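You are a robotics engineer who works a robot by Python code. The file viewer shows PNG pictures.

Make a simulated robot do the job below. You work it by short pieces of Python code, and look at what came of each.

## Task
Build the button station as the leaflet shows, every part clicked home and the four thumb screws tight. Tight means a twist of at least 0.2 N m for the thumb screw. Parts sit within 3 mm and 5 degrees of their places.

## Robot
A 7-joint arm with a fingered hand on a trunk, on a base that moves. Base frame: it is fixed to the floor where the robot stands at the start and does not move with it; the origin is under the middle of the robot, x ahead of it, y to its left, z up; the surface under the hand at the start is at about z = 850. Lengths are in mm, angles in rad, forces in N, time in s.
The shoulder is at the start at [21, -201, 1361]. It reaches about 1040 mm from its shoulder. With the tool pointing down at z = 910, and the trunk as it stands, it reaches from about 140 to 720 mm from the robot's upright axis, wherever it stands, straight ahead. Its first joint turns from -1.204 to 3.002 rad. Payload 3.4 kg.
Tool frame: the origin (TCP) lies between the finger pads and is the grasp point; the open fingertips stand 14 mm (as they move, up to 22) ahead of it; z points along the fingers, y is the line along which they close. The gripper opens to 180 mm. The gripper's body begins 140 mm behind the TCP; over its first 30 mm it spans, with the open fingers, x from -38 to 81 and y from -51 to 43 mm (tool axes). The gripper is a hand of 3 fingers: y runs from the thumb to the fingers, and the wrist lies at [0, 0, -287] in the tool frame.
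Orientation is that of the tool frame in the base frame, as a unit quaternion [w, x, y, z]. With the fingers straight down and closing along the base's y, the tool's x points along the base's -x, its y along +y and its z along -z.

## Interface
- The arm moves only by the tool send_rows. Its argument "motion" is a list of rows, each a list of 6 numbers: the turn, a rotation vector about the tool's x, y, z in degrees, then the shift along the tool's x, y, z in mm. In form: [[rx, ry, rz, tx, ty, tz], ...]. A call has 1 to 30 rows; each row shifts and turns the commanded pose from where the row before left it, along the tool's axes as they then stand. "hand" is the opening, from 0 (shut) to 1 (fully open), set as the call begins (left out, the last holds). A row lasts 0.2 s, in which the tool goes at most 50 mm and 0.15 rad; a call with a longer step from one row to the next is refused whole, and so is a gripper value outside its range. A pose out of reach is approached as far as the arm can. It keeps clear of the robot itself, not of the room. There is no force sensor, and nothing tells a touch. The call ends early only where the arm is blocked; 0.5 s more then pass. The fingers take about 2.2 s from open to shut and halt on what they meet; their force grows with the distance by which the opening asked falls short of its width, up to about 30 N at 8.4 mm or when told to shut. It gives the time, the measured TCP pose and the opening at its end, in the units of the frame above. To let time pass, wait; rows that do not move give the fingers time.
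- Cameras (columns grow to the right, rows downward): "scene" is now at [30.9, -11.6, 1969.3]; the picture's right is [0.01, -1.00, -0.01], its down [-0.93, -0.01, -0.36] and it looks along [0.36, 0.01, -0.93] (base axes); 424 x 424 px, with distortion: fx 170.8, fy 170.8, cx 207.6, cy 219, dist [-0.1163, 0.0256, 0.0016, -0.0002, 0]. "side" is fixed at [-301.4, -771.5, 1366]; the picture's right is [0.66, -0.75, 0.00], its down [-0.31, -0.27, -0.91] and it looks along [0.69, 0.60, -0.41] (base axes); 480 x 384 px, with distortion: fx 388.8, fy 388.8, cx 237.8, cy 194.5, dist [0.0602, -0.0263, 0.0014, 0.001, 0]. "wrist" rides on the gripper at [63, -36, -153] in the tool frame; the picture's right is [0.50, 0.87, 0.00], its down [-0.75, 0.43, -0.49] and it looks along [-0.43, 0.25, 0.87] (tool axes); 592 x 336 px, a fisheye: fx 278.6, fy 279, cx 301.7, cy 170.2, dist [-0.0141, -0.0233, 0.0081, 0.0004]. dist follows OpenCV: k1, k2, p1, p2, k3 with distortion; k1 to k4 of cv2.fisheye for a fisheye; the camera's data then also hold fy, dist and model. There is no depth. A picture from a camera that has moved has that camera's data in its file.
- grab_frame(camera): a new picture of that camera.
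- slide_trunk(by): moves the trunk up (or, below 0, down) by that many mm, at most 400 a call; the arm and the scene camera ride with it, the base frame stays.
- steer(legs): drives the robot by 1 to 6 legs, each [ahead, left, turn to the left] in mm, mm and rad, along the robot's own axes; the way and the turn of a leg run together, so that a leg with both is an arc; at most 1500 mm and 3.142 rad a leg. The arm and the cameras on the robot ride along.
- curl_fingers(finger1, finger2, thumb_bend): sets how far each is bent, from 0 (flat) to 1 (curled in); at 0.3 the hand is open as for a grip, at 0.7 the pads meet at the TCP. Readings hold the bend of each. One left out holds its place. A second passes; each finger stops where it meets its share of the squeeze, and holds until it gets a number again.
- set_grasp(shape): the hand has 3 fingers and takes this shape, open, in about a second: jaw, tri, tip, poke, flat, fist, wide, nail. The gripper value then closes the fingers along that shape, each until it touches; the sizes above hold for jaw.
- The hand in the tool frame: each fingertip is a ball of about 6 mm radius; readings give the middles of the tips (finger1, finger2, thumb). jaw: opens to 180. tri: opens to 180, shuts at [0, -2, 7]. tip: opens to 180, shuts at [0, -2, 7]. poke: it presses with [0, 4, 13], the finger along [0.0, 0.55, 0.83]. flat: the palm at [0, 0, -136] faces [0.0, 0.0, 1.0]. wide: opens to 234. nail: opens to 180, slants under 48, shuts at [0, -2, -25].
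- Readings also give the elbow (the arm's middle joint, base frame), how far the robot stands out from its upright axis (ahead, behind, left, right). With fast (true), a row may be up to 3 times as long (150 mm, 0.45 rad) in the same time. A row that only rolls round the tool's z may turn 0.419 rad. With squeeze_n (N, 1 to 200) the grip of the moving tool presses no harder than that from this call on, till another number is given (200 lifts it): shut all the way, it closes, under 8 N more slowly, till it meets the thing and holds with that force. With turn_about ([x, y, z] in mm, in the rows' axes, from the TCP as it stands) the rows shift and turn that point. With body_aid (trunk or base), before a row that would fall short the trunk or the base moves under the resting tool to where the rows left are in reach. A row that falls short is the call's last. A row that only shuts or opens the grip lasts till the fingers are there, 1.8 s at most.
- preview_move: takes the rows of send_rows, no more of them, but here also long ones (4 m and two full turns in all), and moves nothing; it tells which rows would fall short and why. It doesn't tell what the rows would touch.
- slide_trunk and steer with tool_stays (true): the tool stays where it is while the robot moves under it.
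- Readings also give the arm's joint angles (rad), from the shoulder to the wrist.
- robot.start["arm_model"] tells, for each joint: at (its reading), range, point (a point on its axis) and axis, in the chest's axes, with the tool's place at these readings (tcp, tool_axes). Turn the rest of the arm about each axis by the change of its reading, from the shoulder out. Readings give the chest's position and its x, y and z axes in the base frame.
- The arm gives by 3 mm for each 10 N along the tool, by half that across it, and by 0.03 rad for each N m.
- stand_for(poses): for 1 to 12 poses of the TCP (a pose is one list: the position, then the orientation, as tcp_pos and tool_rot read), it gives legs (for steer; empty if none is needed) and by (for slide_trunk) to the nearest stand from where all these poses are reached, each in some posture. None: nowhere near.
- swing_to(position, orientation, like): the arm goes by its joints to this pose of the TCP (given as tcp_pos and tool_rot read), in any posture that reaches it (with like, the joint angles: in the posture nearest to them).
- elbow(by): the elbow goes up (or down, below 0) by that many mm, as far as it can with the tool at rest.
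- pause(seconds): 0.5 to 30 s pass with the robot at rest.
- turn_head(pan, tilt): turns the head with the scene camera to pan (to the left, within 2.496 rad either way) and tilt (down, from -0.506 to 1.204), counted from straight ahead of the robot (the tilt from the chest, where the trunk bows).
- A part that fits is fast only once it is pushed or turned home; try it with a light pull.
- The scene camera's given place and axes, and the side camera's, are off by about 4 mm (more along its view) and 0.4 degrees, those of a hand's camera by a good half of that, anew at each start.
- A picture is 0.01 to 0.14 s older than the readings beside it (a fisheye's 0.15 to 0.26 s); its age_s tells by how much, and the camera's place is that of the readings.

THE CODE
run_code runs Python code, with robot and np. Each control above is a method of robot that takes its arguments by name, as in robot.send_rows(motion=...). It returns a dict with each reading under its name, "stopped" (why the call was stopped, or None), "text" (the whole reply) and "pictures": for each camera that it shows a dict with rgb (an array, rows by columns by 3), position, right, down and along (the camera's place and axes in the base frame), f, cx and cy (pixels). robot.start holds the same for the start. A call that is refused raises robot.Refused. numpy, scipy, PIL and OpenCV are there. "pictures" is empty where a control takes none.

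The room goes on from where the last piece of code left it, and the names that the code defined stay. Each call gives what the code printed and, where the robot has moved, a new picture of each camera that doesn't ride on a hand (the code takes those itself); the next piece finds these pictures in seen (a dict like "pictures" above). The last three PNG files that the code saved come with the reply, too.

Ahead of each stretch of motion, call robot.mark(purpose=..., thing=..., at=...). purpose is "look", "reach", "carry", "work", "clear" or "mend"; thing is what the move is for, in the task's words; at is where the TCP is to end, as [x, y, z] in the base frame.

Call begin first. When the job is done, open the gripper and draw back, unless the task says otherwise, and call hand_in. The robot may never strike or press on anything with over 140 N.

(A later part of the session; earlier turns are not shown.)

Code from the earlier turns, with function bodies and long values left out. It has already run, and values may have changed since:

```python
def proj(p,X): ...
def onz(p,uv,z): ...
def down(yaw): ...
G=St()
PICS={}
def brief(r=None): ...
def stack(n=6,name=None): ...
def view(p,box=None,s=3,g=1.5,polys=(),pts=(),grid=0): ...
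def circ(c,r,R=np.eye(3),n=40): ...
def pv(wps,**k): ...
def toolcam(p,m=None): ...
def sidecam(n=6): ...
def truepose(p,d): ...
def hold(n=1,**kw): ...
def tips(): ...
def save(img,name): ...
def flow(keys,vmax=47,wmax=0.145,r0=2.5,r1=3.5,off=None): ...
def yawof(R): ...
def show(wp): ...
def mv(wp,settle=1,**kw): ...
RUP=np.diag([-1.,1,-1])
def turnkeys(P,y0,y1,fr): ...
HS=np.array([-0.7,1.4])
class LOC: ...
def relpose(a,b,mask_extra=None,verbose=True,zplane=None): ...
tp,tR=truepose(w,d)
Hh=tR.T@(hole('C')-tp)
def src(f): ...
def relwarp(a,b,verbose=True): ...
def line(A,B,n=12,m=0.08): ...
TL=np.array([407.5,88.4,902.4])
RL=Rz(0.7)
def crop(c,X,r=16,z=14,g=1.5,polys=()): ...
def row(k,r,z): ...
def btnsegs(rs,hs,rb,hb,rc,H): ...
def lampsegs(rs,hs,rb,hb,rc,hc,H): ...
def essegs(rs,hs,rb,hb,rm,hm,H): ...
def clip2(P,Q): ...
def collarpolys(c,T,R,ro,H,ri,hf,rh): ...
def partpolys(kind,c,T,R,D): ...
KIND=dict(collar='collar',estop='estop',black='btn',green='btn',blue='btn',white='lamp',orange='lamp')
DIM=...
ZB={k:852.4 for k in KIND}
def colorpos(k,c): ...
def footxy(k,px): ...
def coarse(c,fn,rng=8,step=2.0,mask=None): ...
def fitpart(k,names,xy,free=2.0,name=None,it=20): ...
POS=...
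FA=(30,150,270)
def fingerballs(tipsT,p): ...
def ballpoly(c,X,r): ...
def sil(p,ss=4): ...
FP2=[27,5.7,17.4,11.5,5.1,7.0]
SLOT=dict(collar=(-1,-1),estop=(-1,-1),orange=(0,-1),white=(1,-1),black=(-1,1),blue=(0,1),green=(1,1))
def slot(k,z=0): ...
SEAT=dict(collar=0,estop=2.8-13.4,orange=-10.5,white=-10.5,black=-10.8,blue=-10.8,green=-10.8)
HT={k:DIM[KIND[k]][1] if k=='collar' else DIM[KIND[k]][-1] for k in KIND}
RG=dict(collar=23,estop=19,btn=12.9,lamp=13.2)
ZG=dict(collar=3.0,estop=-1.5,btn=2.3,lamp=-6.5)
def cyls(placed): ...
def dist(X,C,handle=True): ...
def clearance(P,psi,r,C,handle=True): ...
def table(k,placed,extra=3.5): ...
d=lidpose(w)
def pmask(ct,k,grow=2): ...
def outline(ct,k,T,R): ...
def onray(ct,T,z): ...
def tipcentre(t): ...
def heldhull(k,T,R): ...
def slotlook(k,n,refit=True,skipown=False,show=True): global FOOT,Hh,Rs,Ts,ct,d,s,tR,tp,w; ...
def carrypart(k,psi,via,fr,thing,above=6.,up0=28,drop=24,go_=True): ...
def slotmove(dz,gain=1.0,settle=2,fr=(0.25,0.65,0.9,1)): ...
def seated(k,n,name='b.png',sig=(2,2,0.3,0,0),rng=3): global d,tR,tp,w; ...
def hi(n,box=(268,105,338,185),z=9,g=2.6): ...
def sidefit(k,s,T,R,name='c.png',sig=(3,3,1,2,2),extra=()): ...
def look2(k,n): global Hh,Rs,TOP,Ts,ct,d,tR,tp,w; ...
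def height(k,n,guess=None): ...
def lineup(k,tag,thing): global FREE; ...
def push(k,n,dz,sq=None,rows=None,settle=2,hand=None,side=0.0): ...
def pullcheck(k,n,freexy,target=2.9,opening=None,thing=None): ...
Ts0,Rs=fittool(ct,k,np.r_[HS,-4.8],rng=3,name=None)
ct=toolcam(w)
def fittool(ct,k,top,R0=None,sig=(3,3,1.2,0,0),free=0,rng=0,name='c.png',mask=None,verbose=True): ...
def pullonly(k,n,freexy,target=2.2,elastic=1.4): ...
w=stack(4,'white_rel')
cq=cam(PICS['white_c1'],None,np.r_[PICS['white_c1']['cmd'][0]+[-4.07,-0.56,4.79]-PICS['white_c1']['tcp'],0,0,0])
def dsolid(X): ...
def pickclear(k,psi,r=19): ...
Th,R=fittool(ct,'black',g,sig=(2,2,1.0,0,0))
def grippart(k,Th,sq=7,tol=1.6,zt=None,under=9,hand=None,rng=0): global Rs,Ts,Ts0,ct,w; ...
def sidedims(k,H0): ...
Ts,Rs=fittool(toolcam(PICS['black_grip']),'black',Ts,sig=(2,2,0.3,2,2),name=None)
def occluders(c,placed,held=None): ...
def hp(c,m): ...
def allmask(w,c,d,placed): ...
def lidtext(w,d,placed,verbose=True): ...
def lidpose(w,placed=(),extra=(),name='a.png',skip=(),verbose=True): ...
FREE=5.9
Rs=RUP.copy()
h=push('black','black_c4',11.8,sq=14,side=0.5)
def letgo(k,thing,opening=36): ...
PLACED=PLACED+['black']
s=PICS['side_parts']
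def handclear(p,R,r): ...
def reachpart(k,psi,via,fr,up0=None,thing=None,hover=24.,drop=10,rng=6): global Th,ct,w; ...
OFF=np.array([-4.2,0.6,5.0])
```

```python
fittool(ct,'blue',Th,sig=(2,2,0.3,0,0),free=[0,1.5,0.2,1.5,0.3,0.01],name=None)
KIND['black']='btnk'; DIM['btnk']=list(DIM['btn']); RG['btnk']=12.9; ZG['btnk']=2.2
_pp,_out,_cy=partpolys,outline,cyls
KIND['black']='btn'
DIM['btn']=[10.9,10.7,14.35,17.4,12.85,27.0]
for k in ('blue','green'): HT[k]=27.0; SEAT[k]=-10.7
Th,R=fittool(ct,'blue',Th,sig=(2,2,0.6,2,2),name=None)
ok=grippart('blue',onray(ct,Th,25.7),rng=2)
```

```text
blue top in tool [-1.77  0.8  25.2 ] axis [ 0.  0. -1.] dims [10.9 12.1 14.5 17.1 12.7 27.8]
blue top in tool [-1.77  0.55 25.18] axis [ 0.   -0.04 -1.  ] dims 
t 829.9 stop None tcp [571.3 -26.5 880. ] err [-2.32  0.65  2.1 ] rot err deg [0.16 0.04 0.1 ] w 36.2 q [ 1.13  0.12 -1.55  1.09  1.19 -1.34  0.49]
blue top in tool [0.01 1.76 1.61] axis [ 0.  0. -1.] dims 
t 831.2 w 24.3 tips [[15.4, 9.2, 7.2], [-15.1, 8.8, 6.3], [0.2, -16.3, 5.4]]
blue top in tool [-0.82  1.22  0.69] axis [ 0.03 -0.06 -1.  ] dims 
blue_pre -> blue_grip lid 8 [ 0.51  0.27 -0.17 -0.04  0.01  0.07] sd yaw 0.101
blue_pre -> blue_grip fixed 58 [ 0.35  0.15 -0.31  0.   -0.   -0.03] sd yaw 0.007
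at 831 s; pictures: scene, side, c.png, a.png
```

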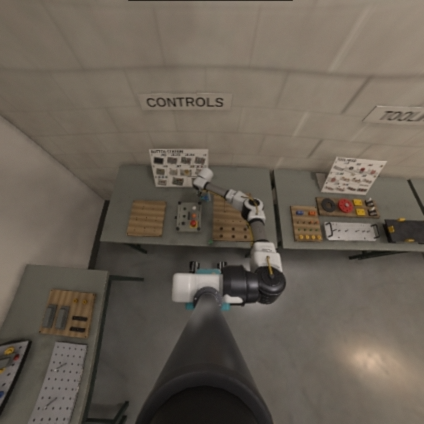

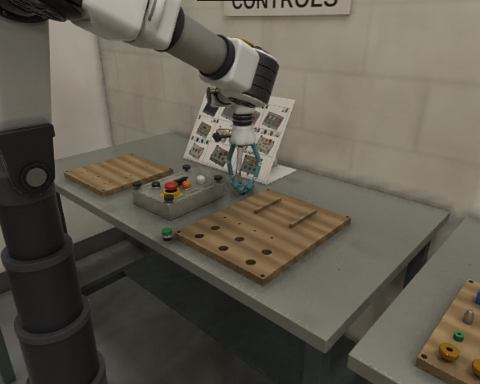

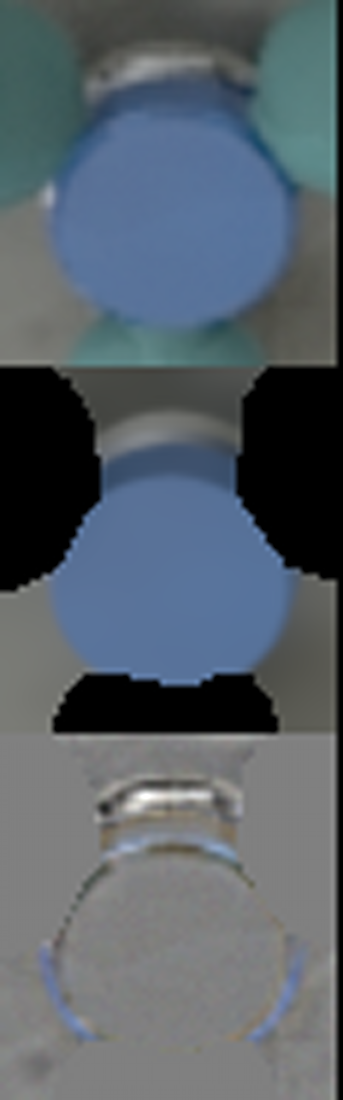

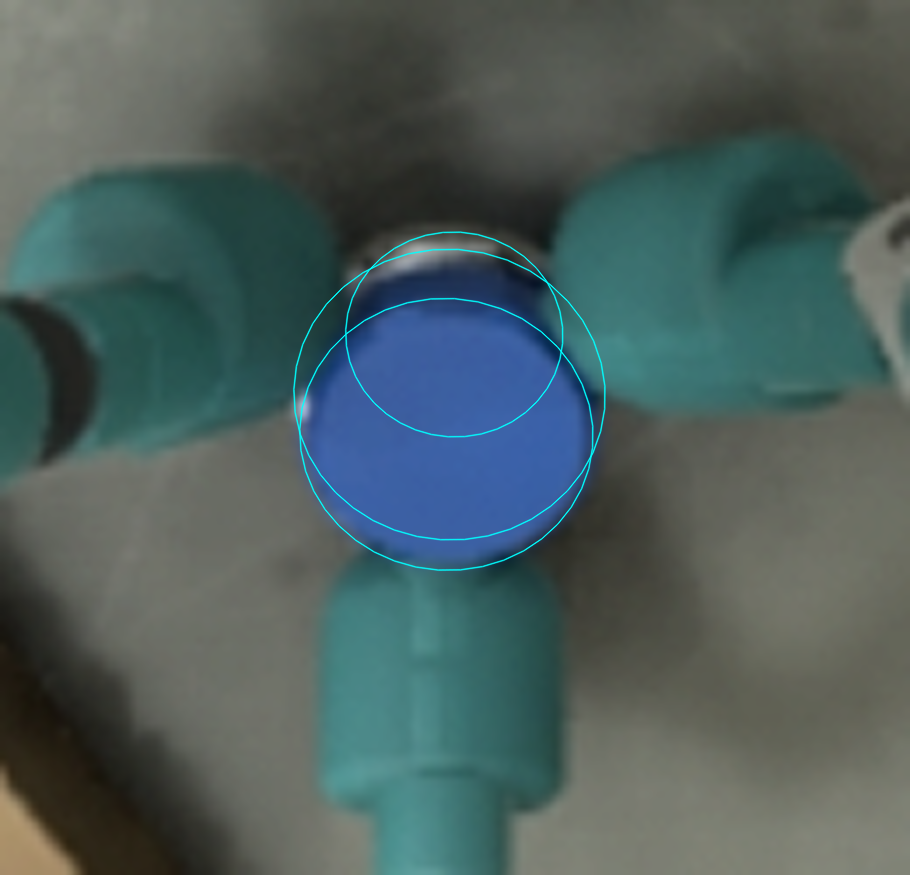

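```python
def tiltbias(k):
    cp=toolcam(PICS[k+'_pre']); cg=toolcam(PICS[k+'_grip']); m=pmask(cg,k)
    T,R=fittool(cp,k,Ts0,sig=(2,2,0.3,3,3),mask=m,name=None); return R[:,2]-RUP[:,2]
BIAS=tiltbias('blue'); print(BIAS)
def slotlook(k,n,refit=True,skipown=False,show=True):
    global w,ct,Ts,Rs,d,tp,tR,Hh,FOOT,s
    w=stack(6,n); ct=toolcam(w)
    if refit: Ts,Rs=fittool(ct,k,Ts,R0=RUP,sig=(2,2,0.2,3,3),name=None)
    d=lidpose(w,[j for j in PLACED],extra=[heldhull(k,Ts,Rs)],name='a.png' if show else None,skip=[SLOT[k]] if skipown else []); tp,tR=truepose(w,d)
    ax=Rs[:,2]-BIAS; ax[:2]*=0.7; Hh=tR.T@(slot(k)-tp); FOOT=Ts-ax*HT[k]
    print(n,'pic-cmd',(tp-G.p).round(2),'hole in tool',Hh.round(2),'foot',FOOT.round(2),'foot above lid',round(Hh[2]-FOOT[2],2),'xy err',(Hh-FOOT)[:2].round(2))
    save(view(ct,(225,75,385,225),s=6,g=1.6,polys=outline(ct,k,Ts,Rs)+[(circ(Hh,11.35),(255,0,255))]),'b.png')
def carrypart(k,psi,via,fr,thing,above=6.,up0=28,drop=24):
    R1=down(psi); p1=slot(k,above)-R1@(Ts+[0,0,HT[k]])-OFF; y0=yawof(G.R); y0=psi+((y0-psi+180)%360-180)
    wp=flow(turnkeys([G.p,G.p+[0,0,up0]]+via+[p1+[0,0,drop],p1],y0,psi,fr),vmax=46,wmax=0.147,r0=3.5,r1=5); t=pv(wp,v=50,w=0.15)
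    cl=[round(float(min(handclear(p+OFF,R,RG[KIND[k]]),min(dsolid(p+OFF+R@X) for X in heldhull(k,Ts,RUP))))) for p,R in wp]; print('clearance',cl)
    if 'every row' not in t or min(cl[2:-2])<10: show(wp); return
    robot.mark(purpose='carry',thing=thing,at=[round(float(a)) for a in slot(k,SEAT[k]+HT[k]+Ts[2])])
    mv(wp,settle=2); tips(); LOC.off=OFF.copy(); slotlook(k,k+'_c1')
Ts=onray(ct,Ts,1.0); OFF=np.array([-4.4,0.0,5.2])
carrypart('blue',-60,[np.array([545,5,966.]),np.array([470,75,970.])],(0,0,0.3,0.7,1,1),'blue button',above=5,up0=48,drop=26)
```

```text
blue top in tool [0.13 1.27 1.5 ] axis [ 0.   -0.07 -1.  ] dims 
[ 0.   -0.07  0.  ]
12 every row is in reach
fingertips at the last pose, as now bent (base frame): [[407.0, 143.0, 926.0], [422.0, 117.0, 926.0], [393.0, 117.0, 927.0]]
clearance [36, 39, 42, 32, 23, 24, 24, 22, 21, 19, 9, 5]
t 834.1 stop None tcp [405.8 126.3 933.9] err [-4.06  1.73  3.7 ] rot err deg [ 0.13  0.45 -0.  ] w 24.3 q [ 1.11  0.01 -1.59  1.54  1.12 -1.53  1.02]
t 834.1 w 24.3 tips [[13.8, 9.5, 5.6], [-14.8, 8.2, 7.5], [-0.4, -16.3, 6.8]]
blue top in tool [-1.29  0.98  0.96] axis [ 0.04 -0.03 -1.  ] dims 
text fit n 3934 corr 0.95
blue_c1 pic-cmd [-6.09  0.36  6.42] hole in tool [-2.28  2.82 34.19] foot [-1.99  0.07 28.01] foot above lid 6.19 xy err [-0.3   2.74]
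at 834 s; pictures: scene, side, a.png, b.png
```

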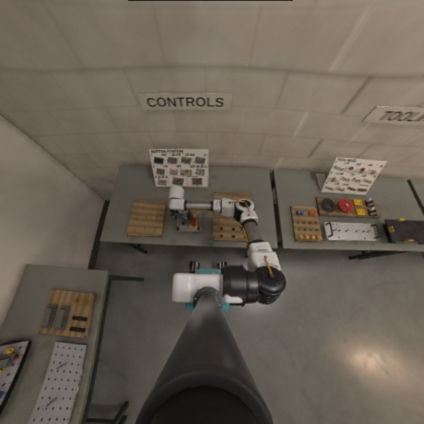

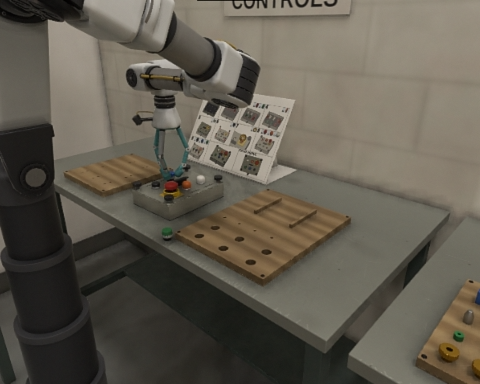

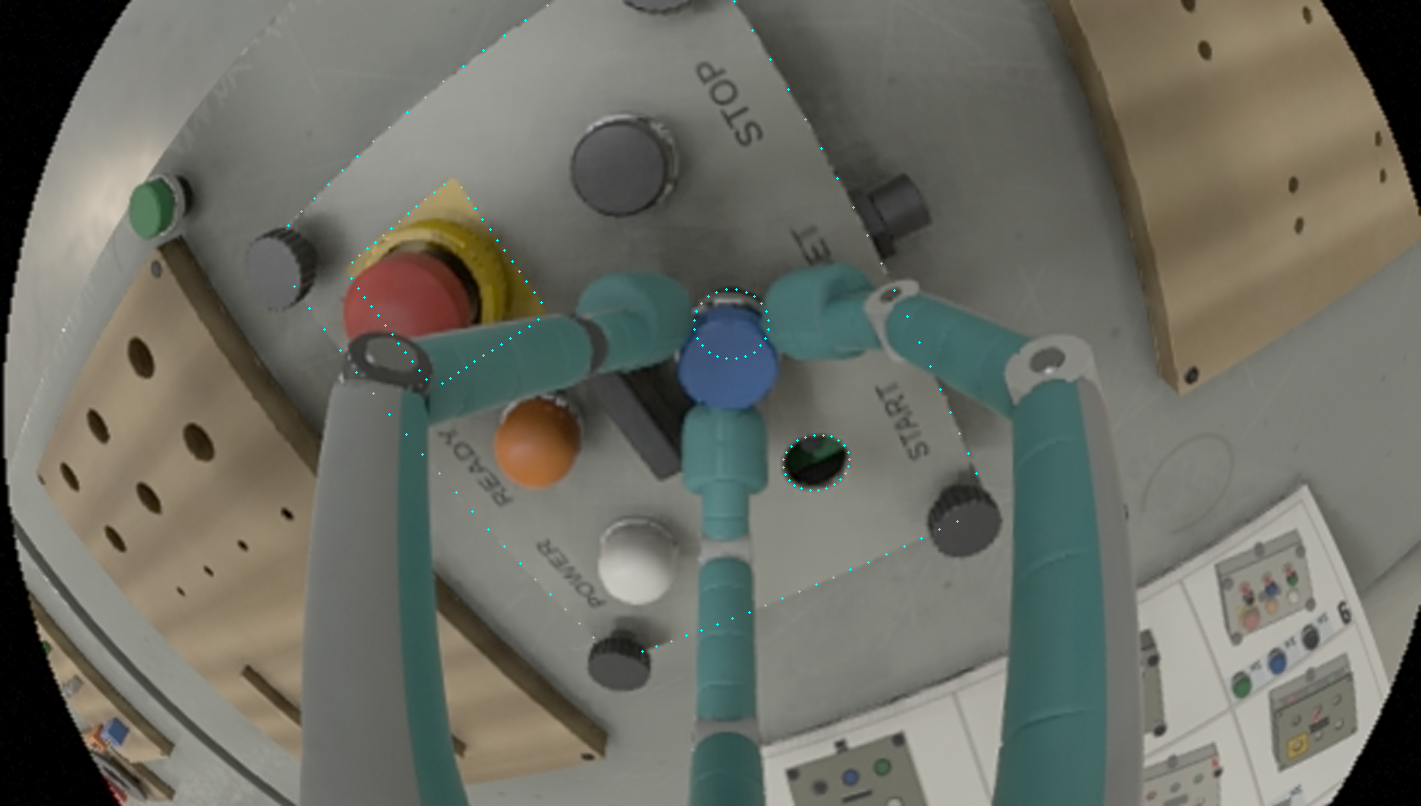

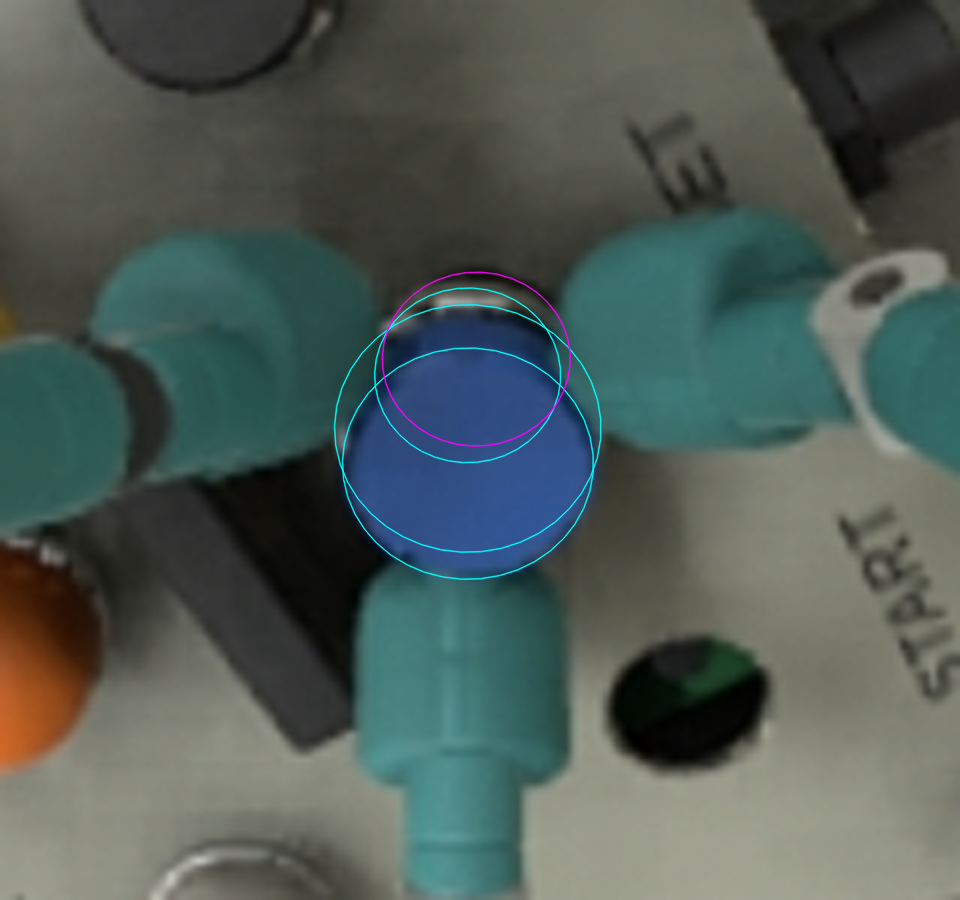

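```python
DFOOT=np.array([0.3,0.2])
def slotlook(k,n,refit=True,skipown=False,show=True):
    global w,ct,Ts,Rs,d,tp,tR,Hh,FOOT,s
    w=stack(6,n); ct=toolcam(w)
    if refit: Ts,Rs=fittool(ct,k,Ts,R0=RUP,sig=(2,2,0.2,0.7,0.7),name=None)
    d=lidpose(w,[j for j in PLACED],extra=[heldhull(k,Ts,Rs)],name='a.png' if show else None,skip=[SLOT[k]] if skipown else []); tp,tR=truepose(w,d)
    Hh=tR.T@(slot(k)-tp); FOOT=Ts+np.r_[DFOOT,HT[k]]
    print(n,'pic-cmd',(tp-G.p).round(2),'hole in tool',Hh.round(2),'foot',FOOT.round(2),'foot above lid',round(Hh[2]-FOOT[2],2),'xy err',(Hh-FOOT)[:2].round(2))
    save(view(ct,(225,75,385,225),s=6,g=1.6,polys=outline(ct,k,Ts,Rs)+[(circ(Hh,11.35),(255,0,255))]),'b.png')
slotlook('blue','blue_c1',show=False)
lineup('blue','_c','blue button')
```

```text
blue top in tool [-1.57  1.2   0.91] axis [ 0.01 -0.   -1.  ] dims 
text fit n 3932 corr 0.95
blue_c1 pic-cmd [-6.09  0.36  6.42] hole in tool [-2.28  2.82 34.19] foot [-1.27  1.4  27.91] foot above lid 6.28 xy err [-1.01  1.41]
t 835.2 stop None tcp [409.2 124.9 930.1] err [-2.22  0.48  3.98] rot err deg [ 0.29  0.5  -0.  ] w 24.3 q [ 1.11  0.01 -1.6   1.53  1.12 -1.52  1.01]
blue top in tool [-1.43  1.28  0.86] axis [ 0.01 -0.   -1.  ] dims 
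text fit n 3834 corr 0.95
blue_c2 pic-cmd [-5.64 -0.41  5.45] hole in tool [-0.41  1.48 29.16] foot [-1.13  1.48 27.86] foot above lid 1.3 xy err [0.72 0.  ]
t 836.5 stop None tcp [409.4 125.5 925.8] err [-1.84  0.77  6.48] rot err deg [0.23 0.4  0.16] w 24.4 q [ 1.1   0.01 -1.6   1.51  1.11 -1.51  1.  ]
t 836.5 w 24.4 tips [[15.5, 7.7, 5.5], [-15.1, 8.0, 5.7], [-0.4, -16.3, 6.8]]
blue_c3 give 1.58 lid in tool [-0.25  0.82 23.94] top in tool [-0.9   0.94 -0.5 ] top above lid: by size 24.44 by ray 25.72 home would be 16.3 tilt 1.8
blue_c3 top above lid 26.24 sideways 0.18 lid in tool z 23.92
at 837 s; pictures: scene, side, b.png
```

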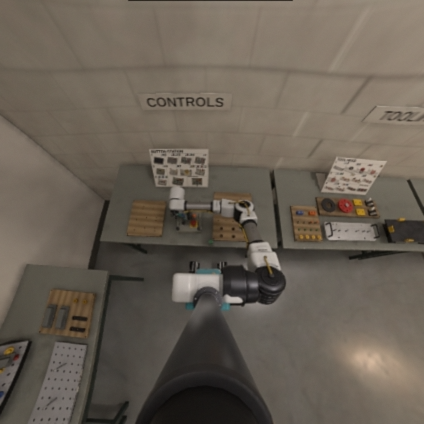

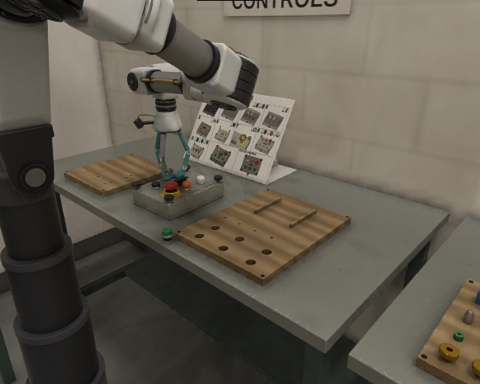

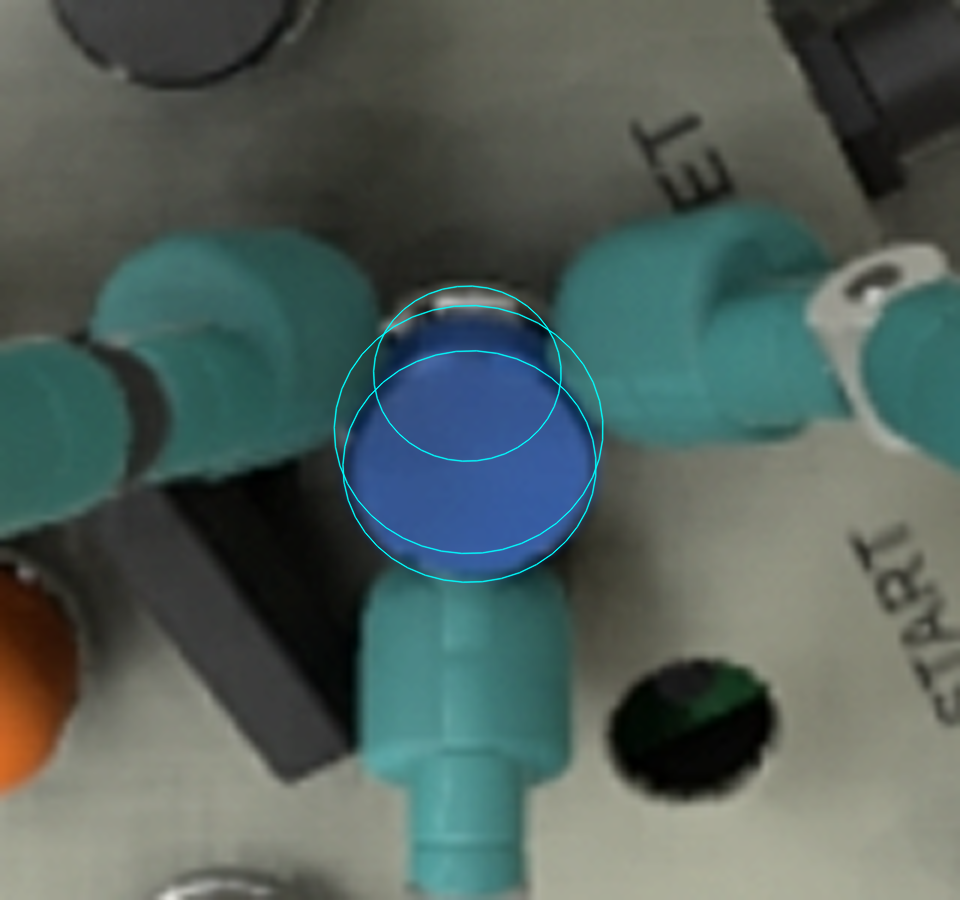

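```python
dl=G.R@np.array([1.2,-0.1,0])
mv([(G.p+dl*0.5+[0,0,1.2],G.R.copy()),(G.p+dl+[0,0,1.2],G.R.copy()),(G.p+dl+[0,0,0.2],G.R.copy())],settle=3); tips(); Rs=RUP.copy(); look2('blue','blue_c4'); height('blue','blue_c4',24); print((tp-G.p).round(2))
```

```text
t 837.8 stop None tcp [409.1 125.5 926.3] err [-1.45 -0.22  6.78] rot err deg [ 0.13  0.45 -0.  ] w 24.1 q [ 1.1   0.01 -1.6   1.51  1.11 -1.51  1.  ]
t 837.8 w 24.1 tips [[14.3, 8.1, 6.0], [-15.1, 8.0, 5.7], [-0.4, -16.3, 6.8]]
blue_c4 give 0.99 lid in tool [-1.22  0.79 23.55] top in tool [-0.84  0.44 -1.96] top above lid: by size 25.51 by ray 24.46 home would be 16.3 tilt 1.6
blue_c4 top above lid 25.27 sideways 0.04 lid in tool z 23.55
[-4.66 -0.66  6.44]
at 838 s; pictures: scene, side, b.png
```

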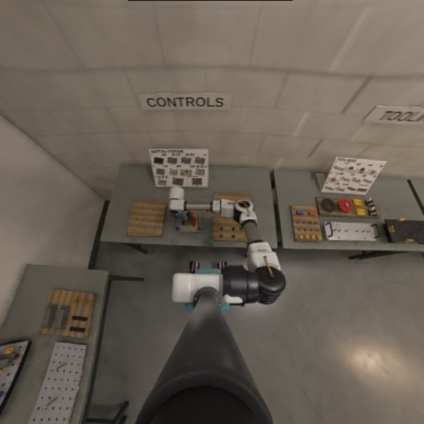

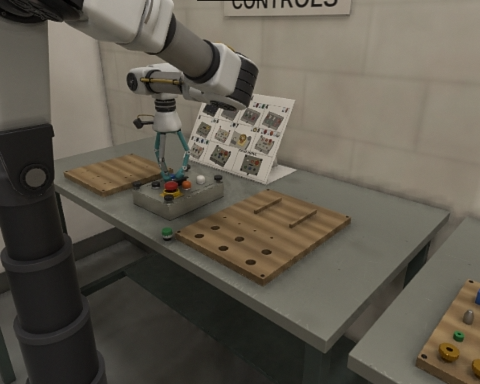

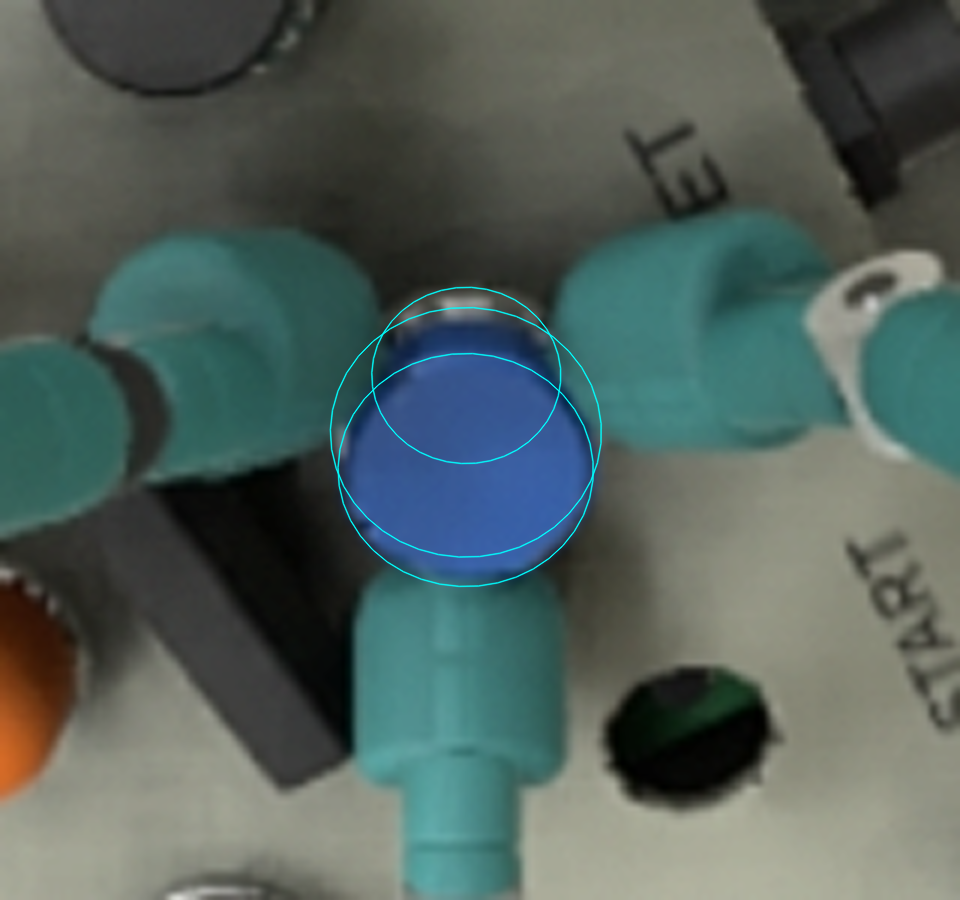

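```python
s=sidecam(16); u=proj(s,slot('blue',15))[0]
Hd=np.array([TL+RL@np.array([i*27,j*5,20]) for i,j in((1,1),(-1,1),(-1,-1),(1,-1),(1,1))])
save(np.hstack([view(s,(u[0]-20,u[1]-20,u[0]+20,u[1]+14),s=18,g=1.8),view(s,(u[0]-20,u[1]-20,u[0]+20,u[1]+14),s=18,g=1.8,polys=[tp+P@tR.T for P in outline(ct,'blue',Ts,RUP)]+[(Hd,(255,0,255))])]),'a.png')
for i,F in enumerate(fingerballs(w['tips'],FP2)): print(i,[round(dist(tp+tR@X,[(np.zeros(2),1,0,1)])-r,1) for X,r in F[:7]])
save(np.hstack([view(PICS[n],(272,108,336,180),s=8,g=2.2) for n in ('blue_c2','blue_c3','blue_c4')]),'b.png')
save(view(ct,(215,90,385,230),s=6,g=2.2,polys=[((Hd-tp)@tR,(255,0,255)),((Hd-[0,0,20]-tp)@tR,(255,255,0))]),'c.png')
for n in ('blue_c2','blue_c3','blue_c4'): fittool(toolcam(PICS[n]),'blue',np.r_[-1.2,1.2,0.5],sig=(2,2,0.01,4,4),name=None)
```

```text
0 [np.float64(41.6), np.float64(43.2), np.float64(45.1), np.float64(47.2), np.float64(49.5), np.float64(57.8), np.float64(60.5)]
1 [np.float64(16.1), np.float64(7.0), np.float64(6.5), np.float64(6.8), np.float64(7.7), np.float64(14.7), np.float64(17.0)]
2 [np.float64(16.7), np.float64(7.6), np.float64(7.0), np.float64(7.1), np.float64(7.8), np.float64(14.7), np.float64(16.9)]
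blue top in tool [-0.89  1.04  0.5 ] axis [ 0.05 -0.01 -1.  ] dims 
blue top in tool [-0.81  1.01  0.5 ] axis [ 0.09 -0.02 -0.99] dims 
blue top in tool [-1.12  0.72  0.5 ] axis [ 0.09 -0.06 -0.99] dims
at 838 s; pictures: a.png, b.png, c.png
```

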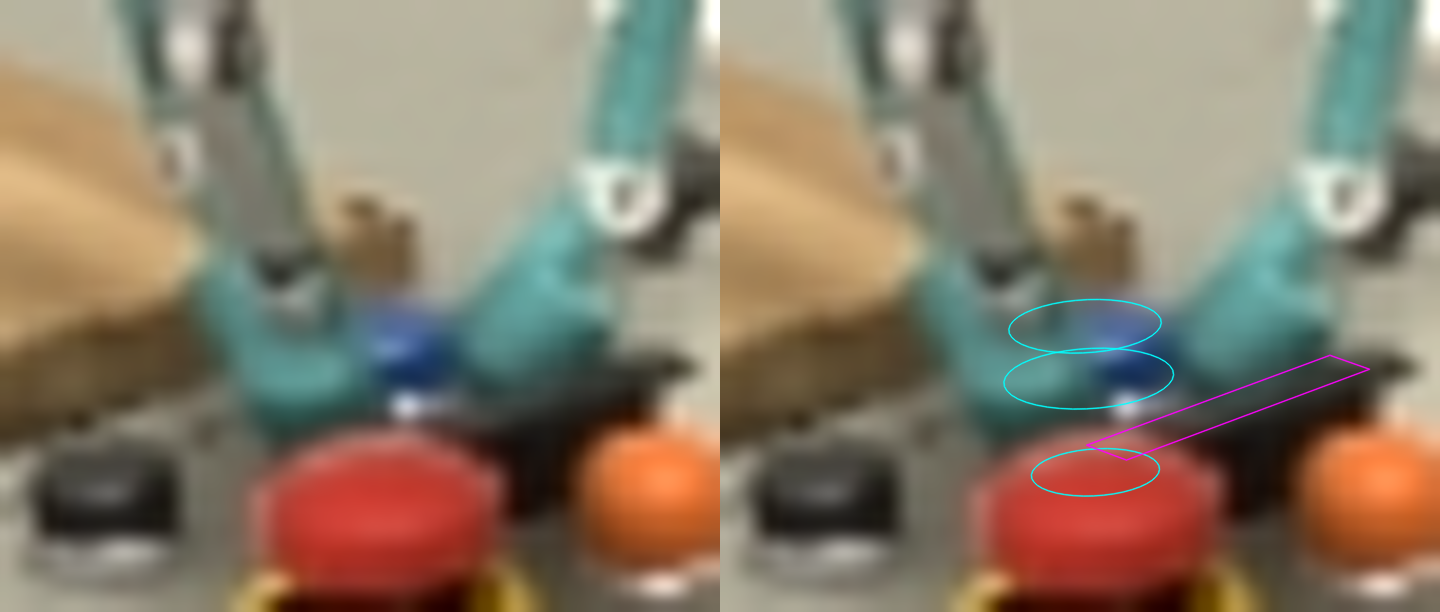

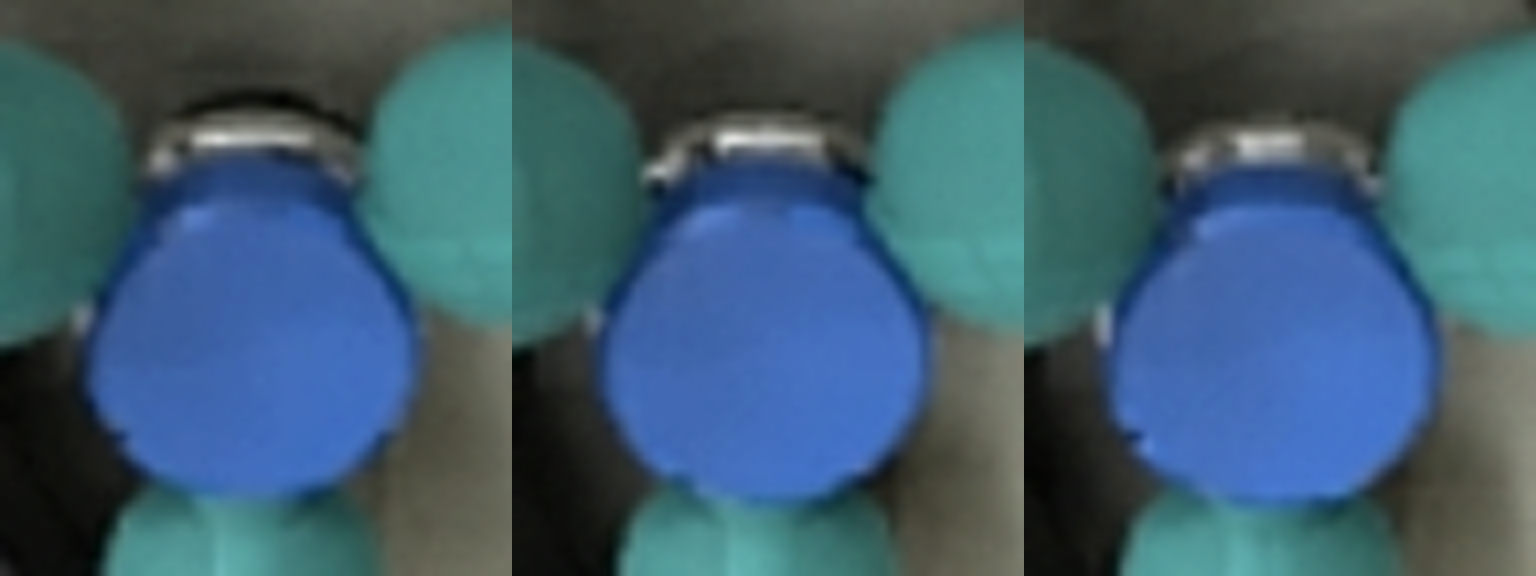

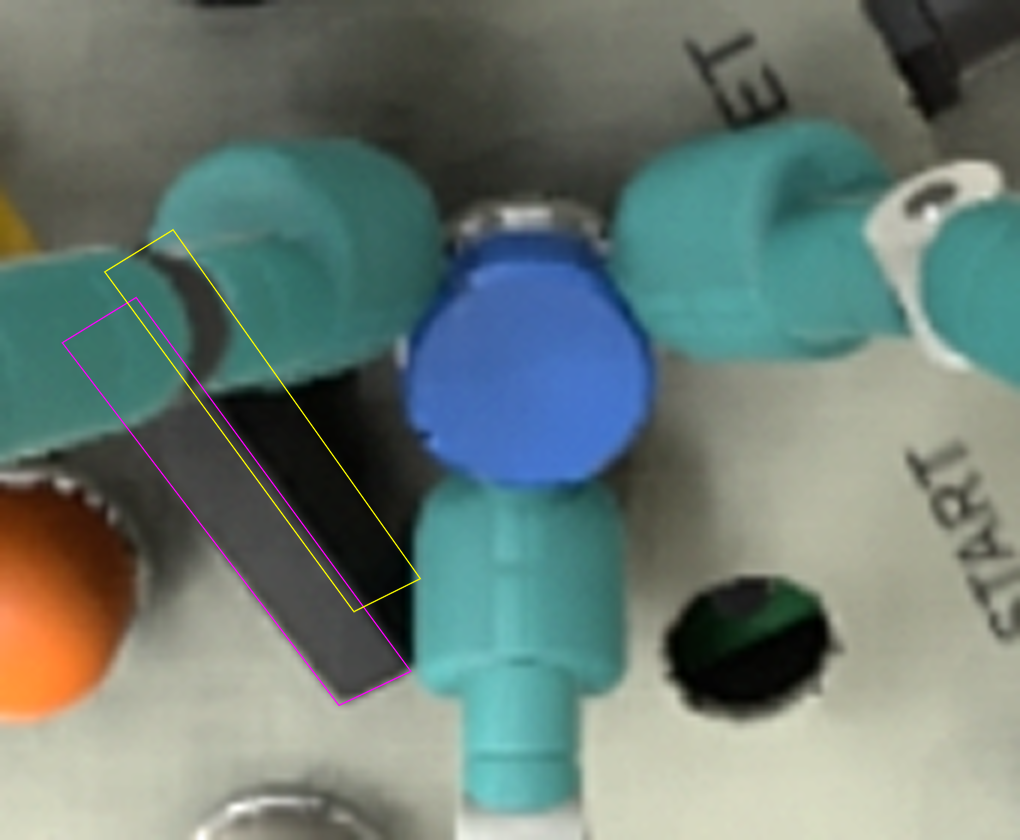

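```python
robot.mark(purpose='mend',thing='blue button',at=[round(float(a)) for a in slot('blue',30)])
mv([(G.p+[0,0,3.5],G.R.copy()),(G.p+[0,0,7.0],G.R.copy())],settle=3); tips()
Ts=np.r_[-1.1,0.8,0.0]; slotlook('blue','blue_d1',show=False)
save(np.hstack([view(PICS[n],(276,108,332,180),s=7,g=2.2) for n in ('blue_pre','blue_grip','blue_c2','blue_d1')]),'a.png')
def colprofile(n,x0=301,x1=306):
    I=PICS[n]['rgb'][116:176,x0:x1].astype(float).mean(1); return I
for n in ('blue_pre','blue_grip','blue_c2','blue_c4','blue_d1'):
    I=colprofile(n); print(n,'lum',I.mean(1)[:24].round().astype(int).tolist()); print('      b-r',(I[:,2]-I[:,0])[:24].round().astype(int).tolist())
    fittool(toolcam(PICS[n]),'blue',np.r_[-1.0,1.2,1.5 if n=='blue_pre' else 0.5],sig=(2,2,0.01,4,4),name=None)
```

```text
t 838.9 stop None tcp [407.6 128.2 930.3] err [-2.95  2.48  3.78] rot err deg [0.13 0.45 0.16] w 24.2 q [ 1.11  0.01 -1.6   1.52  1.11 -1.52  1.01]
t 838.9 w 24.2 tips [[14.1, 8.2, 7.8], [-15.1, 8.0, 5.7], [-0.4, -16.3, 6.8]]
blue top in tool [-1.26  1.07 -0.02] axis [ 0. -0. -1.] dims 
text fit n 3816 corr 0.95
blue_d1 pic-cmd [-6.39  0.92  4.97] hole in tool [-3.53  1.53 29.06] foot [-0.96  1.27 26.98] foot above lid 2.08 xy err [-2.57  0.27]
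blue_pre lum [40, 40, 38, 38, 39, 41, 45, 65, 89, 99, 59, 38, 34, 36, 38, 49, 54, 59, 69, 70, 71, 71, 71, 71]
      b-r [-2, -2, -2, -3, -2, -3, -2, 0, 4, 10, 18, 27, 33, 37, 41, 48, 53, 58, 61, 64, 64, 64, 64, 64]
blue top in tool [0.07 1.41 1.5 ] axis [ 0.01 -0.05 -1.  ] dims 
blue_grip lum [25, 24, 22, 23, 23, 25, 38, 43, 62, 85, 75, 56, 41, 32, 34, 35, 41, 47, 50, 60, 65, 66, 66, 66]
      b-r [0, 0, -1, -1, -1, -2, -3, -3, -2, 1, 6, 14, 23, 29, 33, 36, 41, 47, 52, 57, 59, 61, 61, 61]
blue top in tool [-0.82  1.06  0.5 ] axis [ 0.03 -0.07 -1.  ] dims 
blue_c2 lum [23, 24, 23, 12, 7, 18, 38, 49, 67, 78, 45, 34, 33, 34, 35, 36, 39, 44, 45, 48, 49, 49, 49, 49]
      b-r [-3, -2, -2, -1, -1, -2, -3, -3, -2, 1, 8, 19, 28, 34, 36, 38, 39, 42, 44, 46, 47, 47, 48, 47]
blue top in tool [-0.82  0.9   0.5 ] axis [ 0.05 -0.03 -1.  ] dims 
blue_c4 lum [27, 25, 24, 24, 24, 24, 29, 36, 56, 79, 71, 62, 46, 31, 32, 34, 37, 43, 53, 53, 53, 52, 52, 52]
      b-r [-2, -3, -2, -3, -2, -2, -3, -3, -2, -1, 2, 8, 19, 29, 35, 38, 41, 47, 52, 53, 51, 49, 48, 48]
blue top in tool [-1.13  0.72  0.5 ] axis [ 0.09 -0.06 -0.99] dims 
blue_d1 lum [23, 22, 20, 21, 21, 24, 39, 49, 68, 83, 60, 44, 36, 34, 36, 36, 38, 40, 41, 47, 50, 50, 50, 50]
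      b-r [-2, -2, -2, -2, -2, -3, -4, -4, -2, 1, 7, 17, 26, 33, 35, 36, 36, 36, 38, 42, 45, 47, 47, 48]
blue top in tool [-1.3   1.17  0.5 ] axis [ 0.03  0.01 -1.  ] dims
at 839 s; pictures: scene, side, b.png, a.png
```

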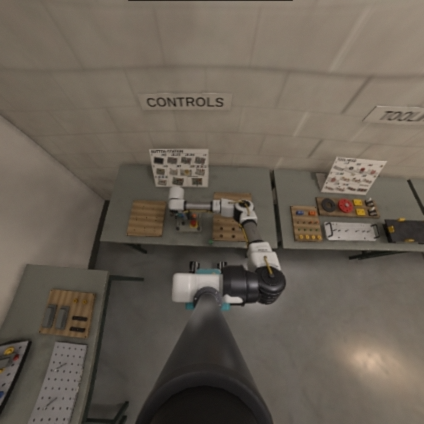

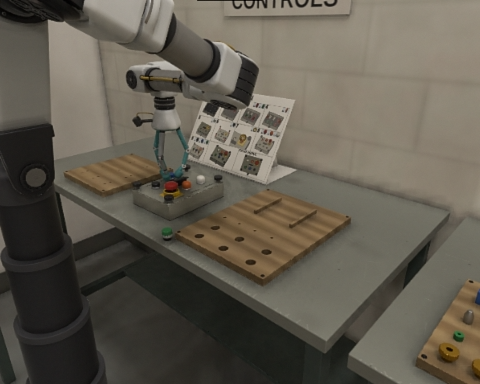

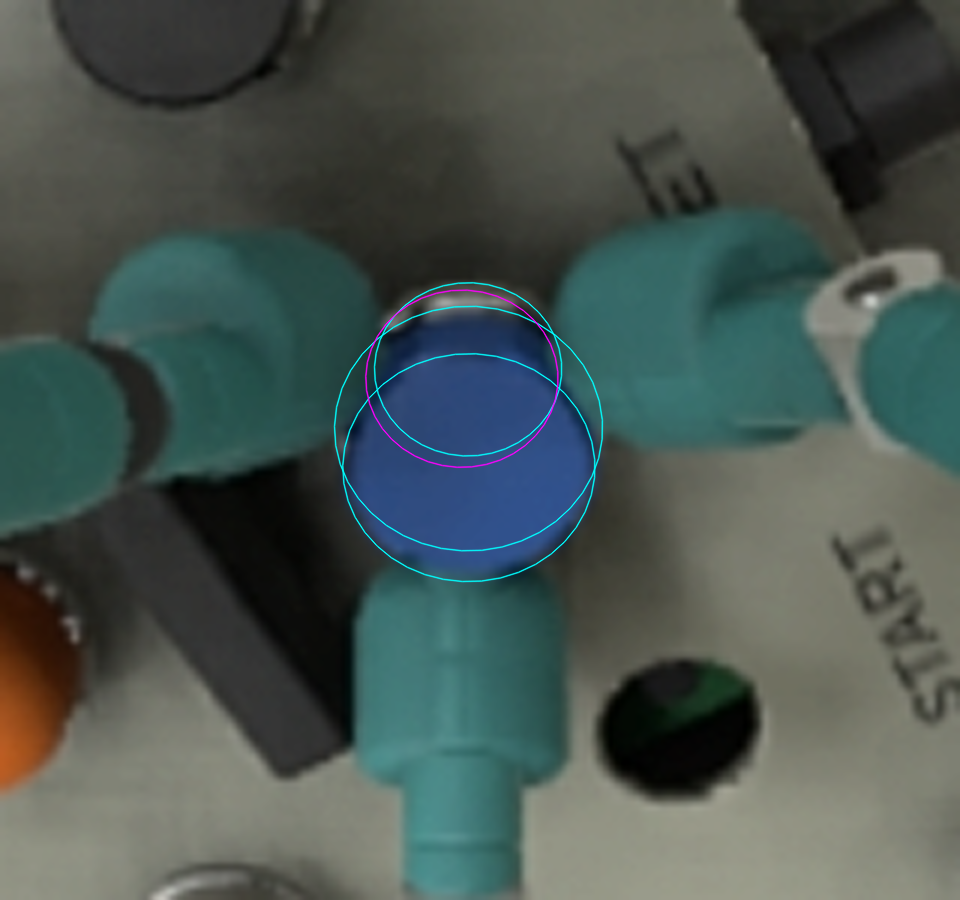

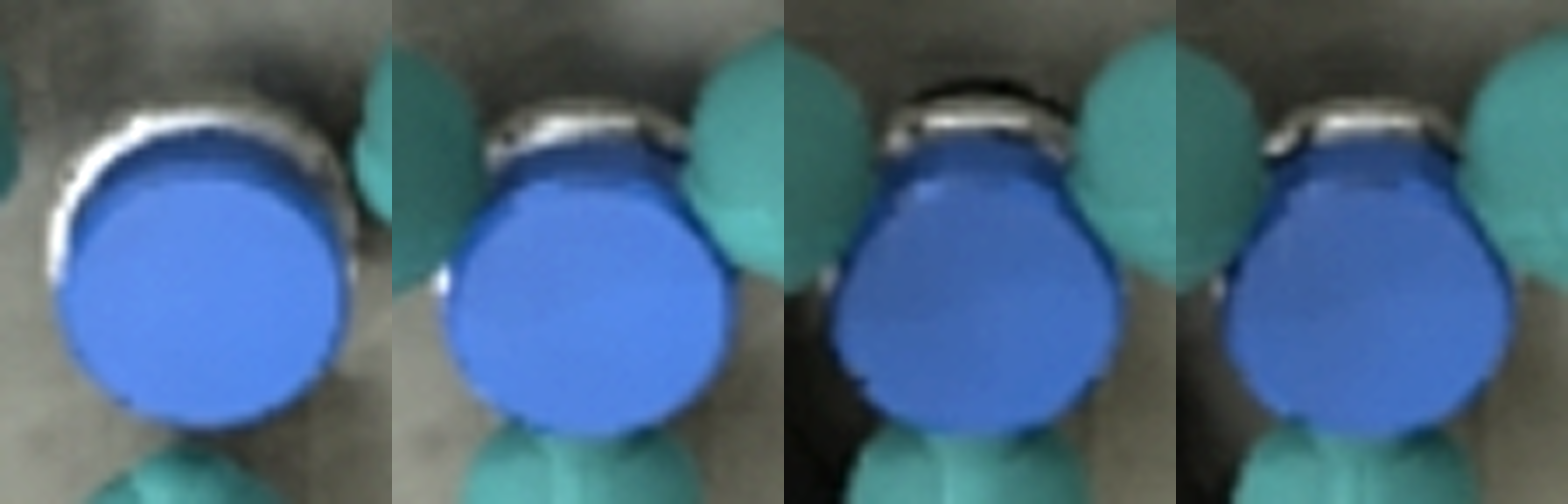

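```python
DFOOT=np.array([0.6,-0.15]); FOOT=Ts+np.r_[DFOOT,27.0]
dl=G.R@np.r_[(Hh-FOOT)[:2]*0.65,0]
mv([(G.p+dl*0.7-[0,0,0.3],G.R.copy()),(G.p+dl-[0,0,0.8],G.R.copy())],settle=3,squeeze_n=12); tips(); slotlook('blue','blue_d2',show=False)
```

```text
t 840.0 stop None tcp [409.6 124.3 929.1] err [-2.23 -0.    3.38] rot err deg [ 0.23  0.4  -0.  ] w 24.2 q [ 1.11  0.01 -1.6   1.52  1.11 -1.52  1.01]
t 840.0 w 24.2 tips [[13.9, 8.8, 6.1], [-15.1, 8.0, 5.7], [-0.7, -15.7, 5.8]]
blue top in tool [-1.39  0.96 -0.01] axis [ 0. -0. -1.] dims 
text fit n 3826 corr 0.95
blue_d2 pic-cmd [-5.46 -0.33  4.51] hole in tool [-0.08  0.97 27.82] foot [-0.79  0.81 26.99] foot above lid 0.84 xy err [0.71 0.17]
at 840 s; pictures: scene, side, b.png
```

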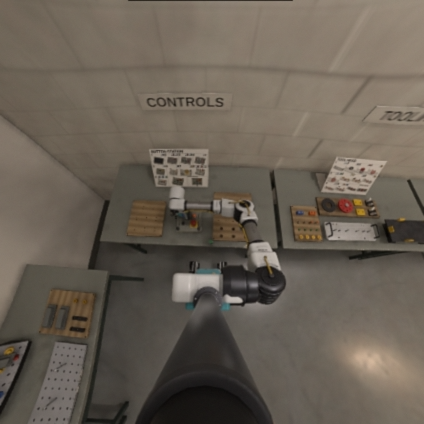

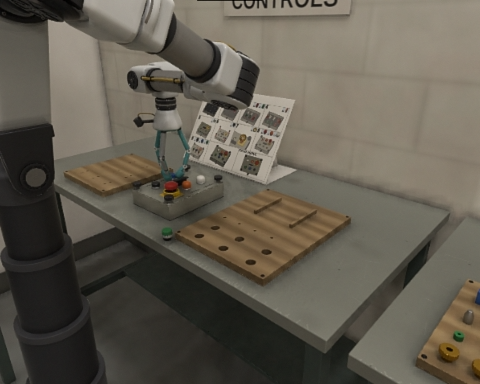

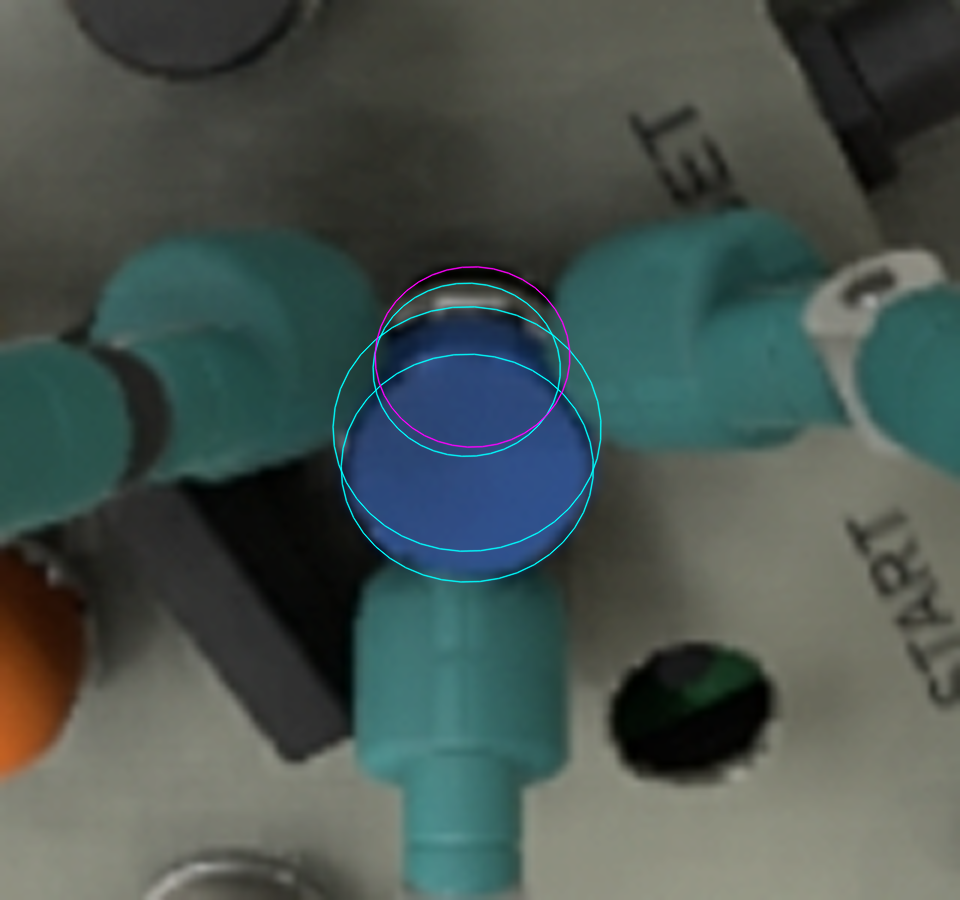

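```python
DFOOT=np.zeros(2)
mv([(G.p+G.R@np.array([0.85,0,0]),G.R.copy())],settle=3); slotlook('blue','blue_d3',show=False)
if np.linalg.norm((Hh-FOOT)[:2])<0.6:
    FREE=(tp-G.p)[2]; robot.mark(purpose='work',thing='blue button',at=[round(float(a)) for a in slot('blue',17)])
    slotmove(Hh[2]-FOOT[2]+6.0,gain=0.3,fr=(0.15,0.4,0.7,1),settle=3); tips(); look2('blue','blue_d4'); height('blue','blue_d4',22)
```

```text
t 840.9 stop None tcp [410.2 125.4 928.7] err [-1.21  0.36  2.98] rot err deg [ 0.23  0.4  -0.  ] w 24.2 q [ 1.11  0.01 -1.6   1.52  1.11 -1.52  1.01]
blue top in tool [-1.39  0.96 -0.03] axis [ 0.01  0.   -1.  ] dims 
text fit n 3784 corr 0.95
blue_d3 pic-cmd [-4.93 -0.19  4.51] hole in tool [-0.81  0.45 27.82] foot [-1.39  0.96 26.97] foot above lid 0.85 xy err [ 0.58 -0.51]
at 841 s; pictures: scene, side, b.png
```

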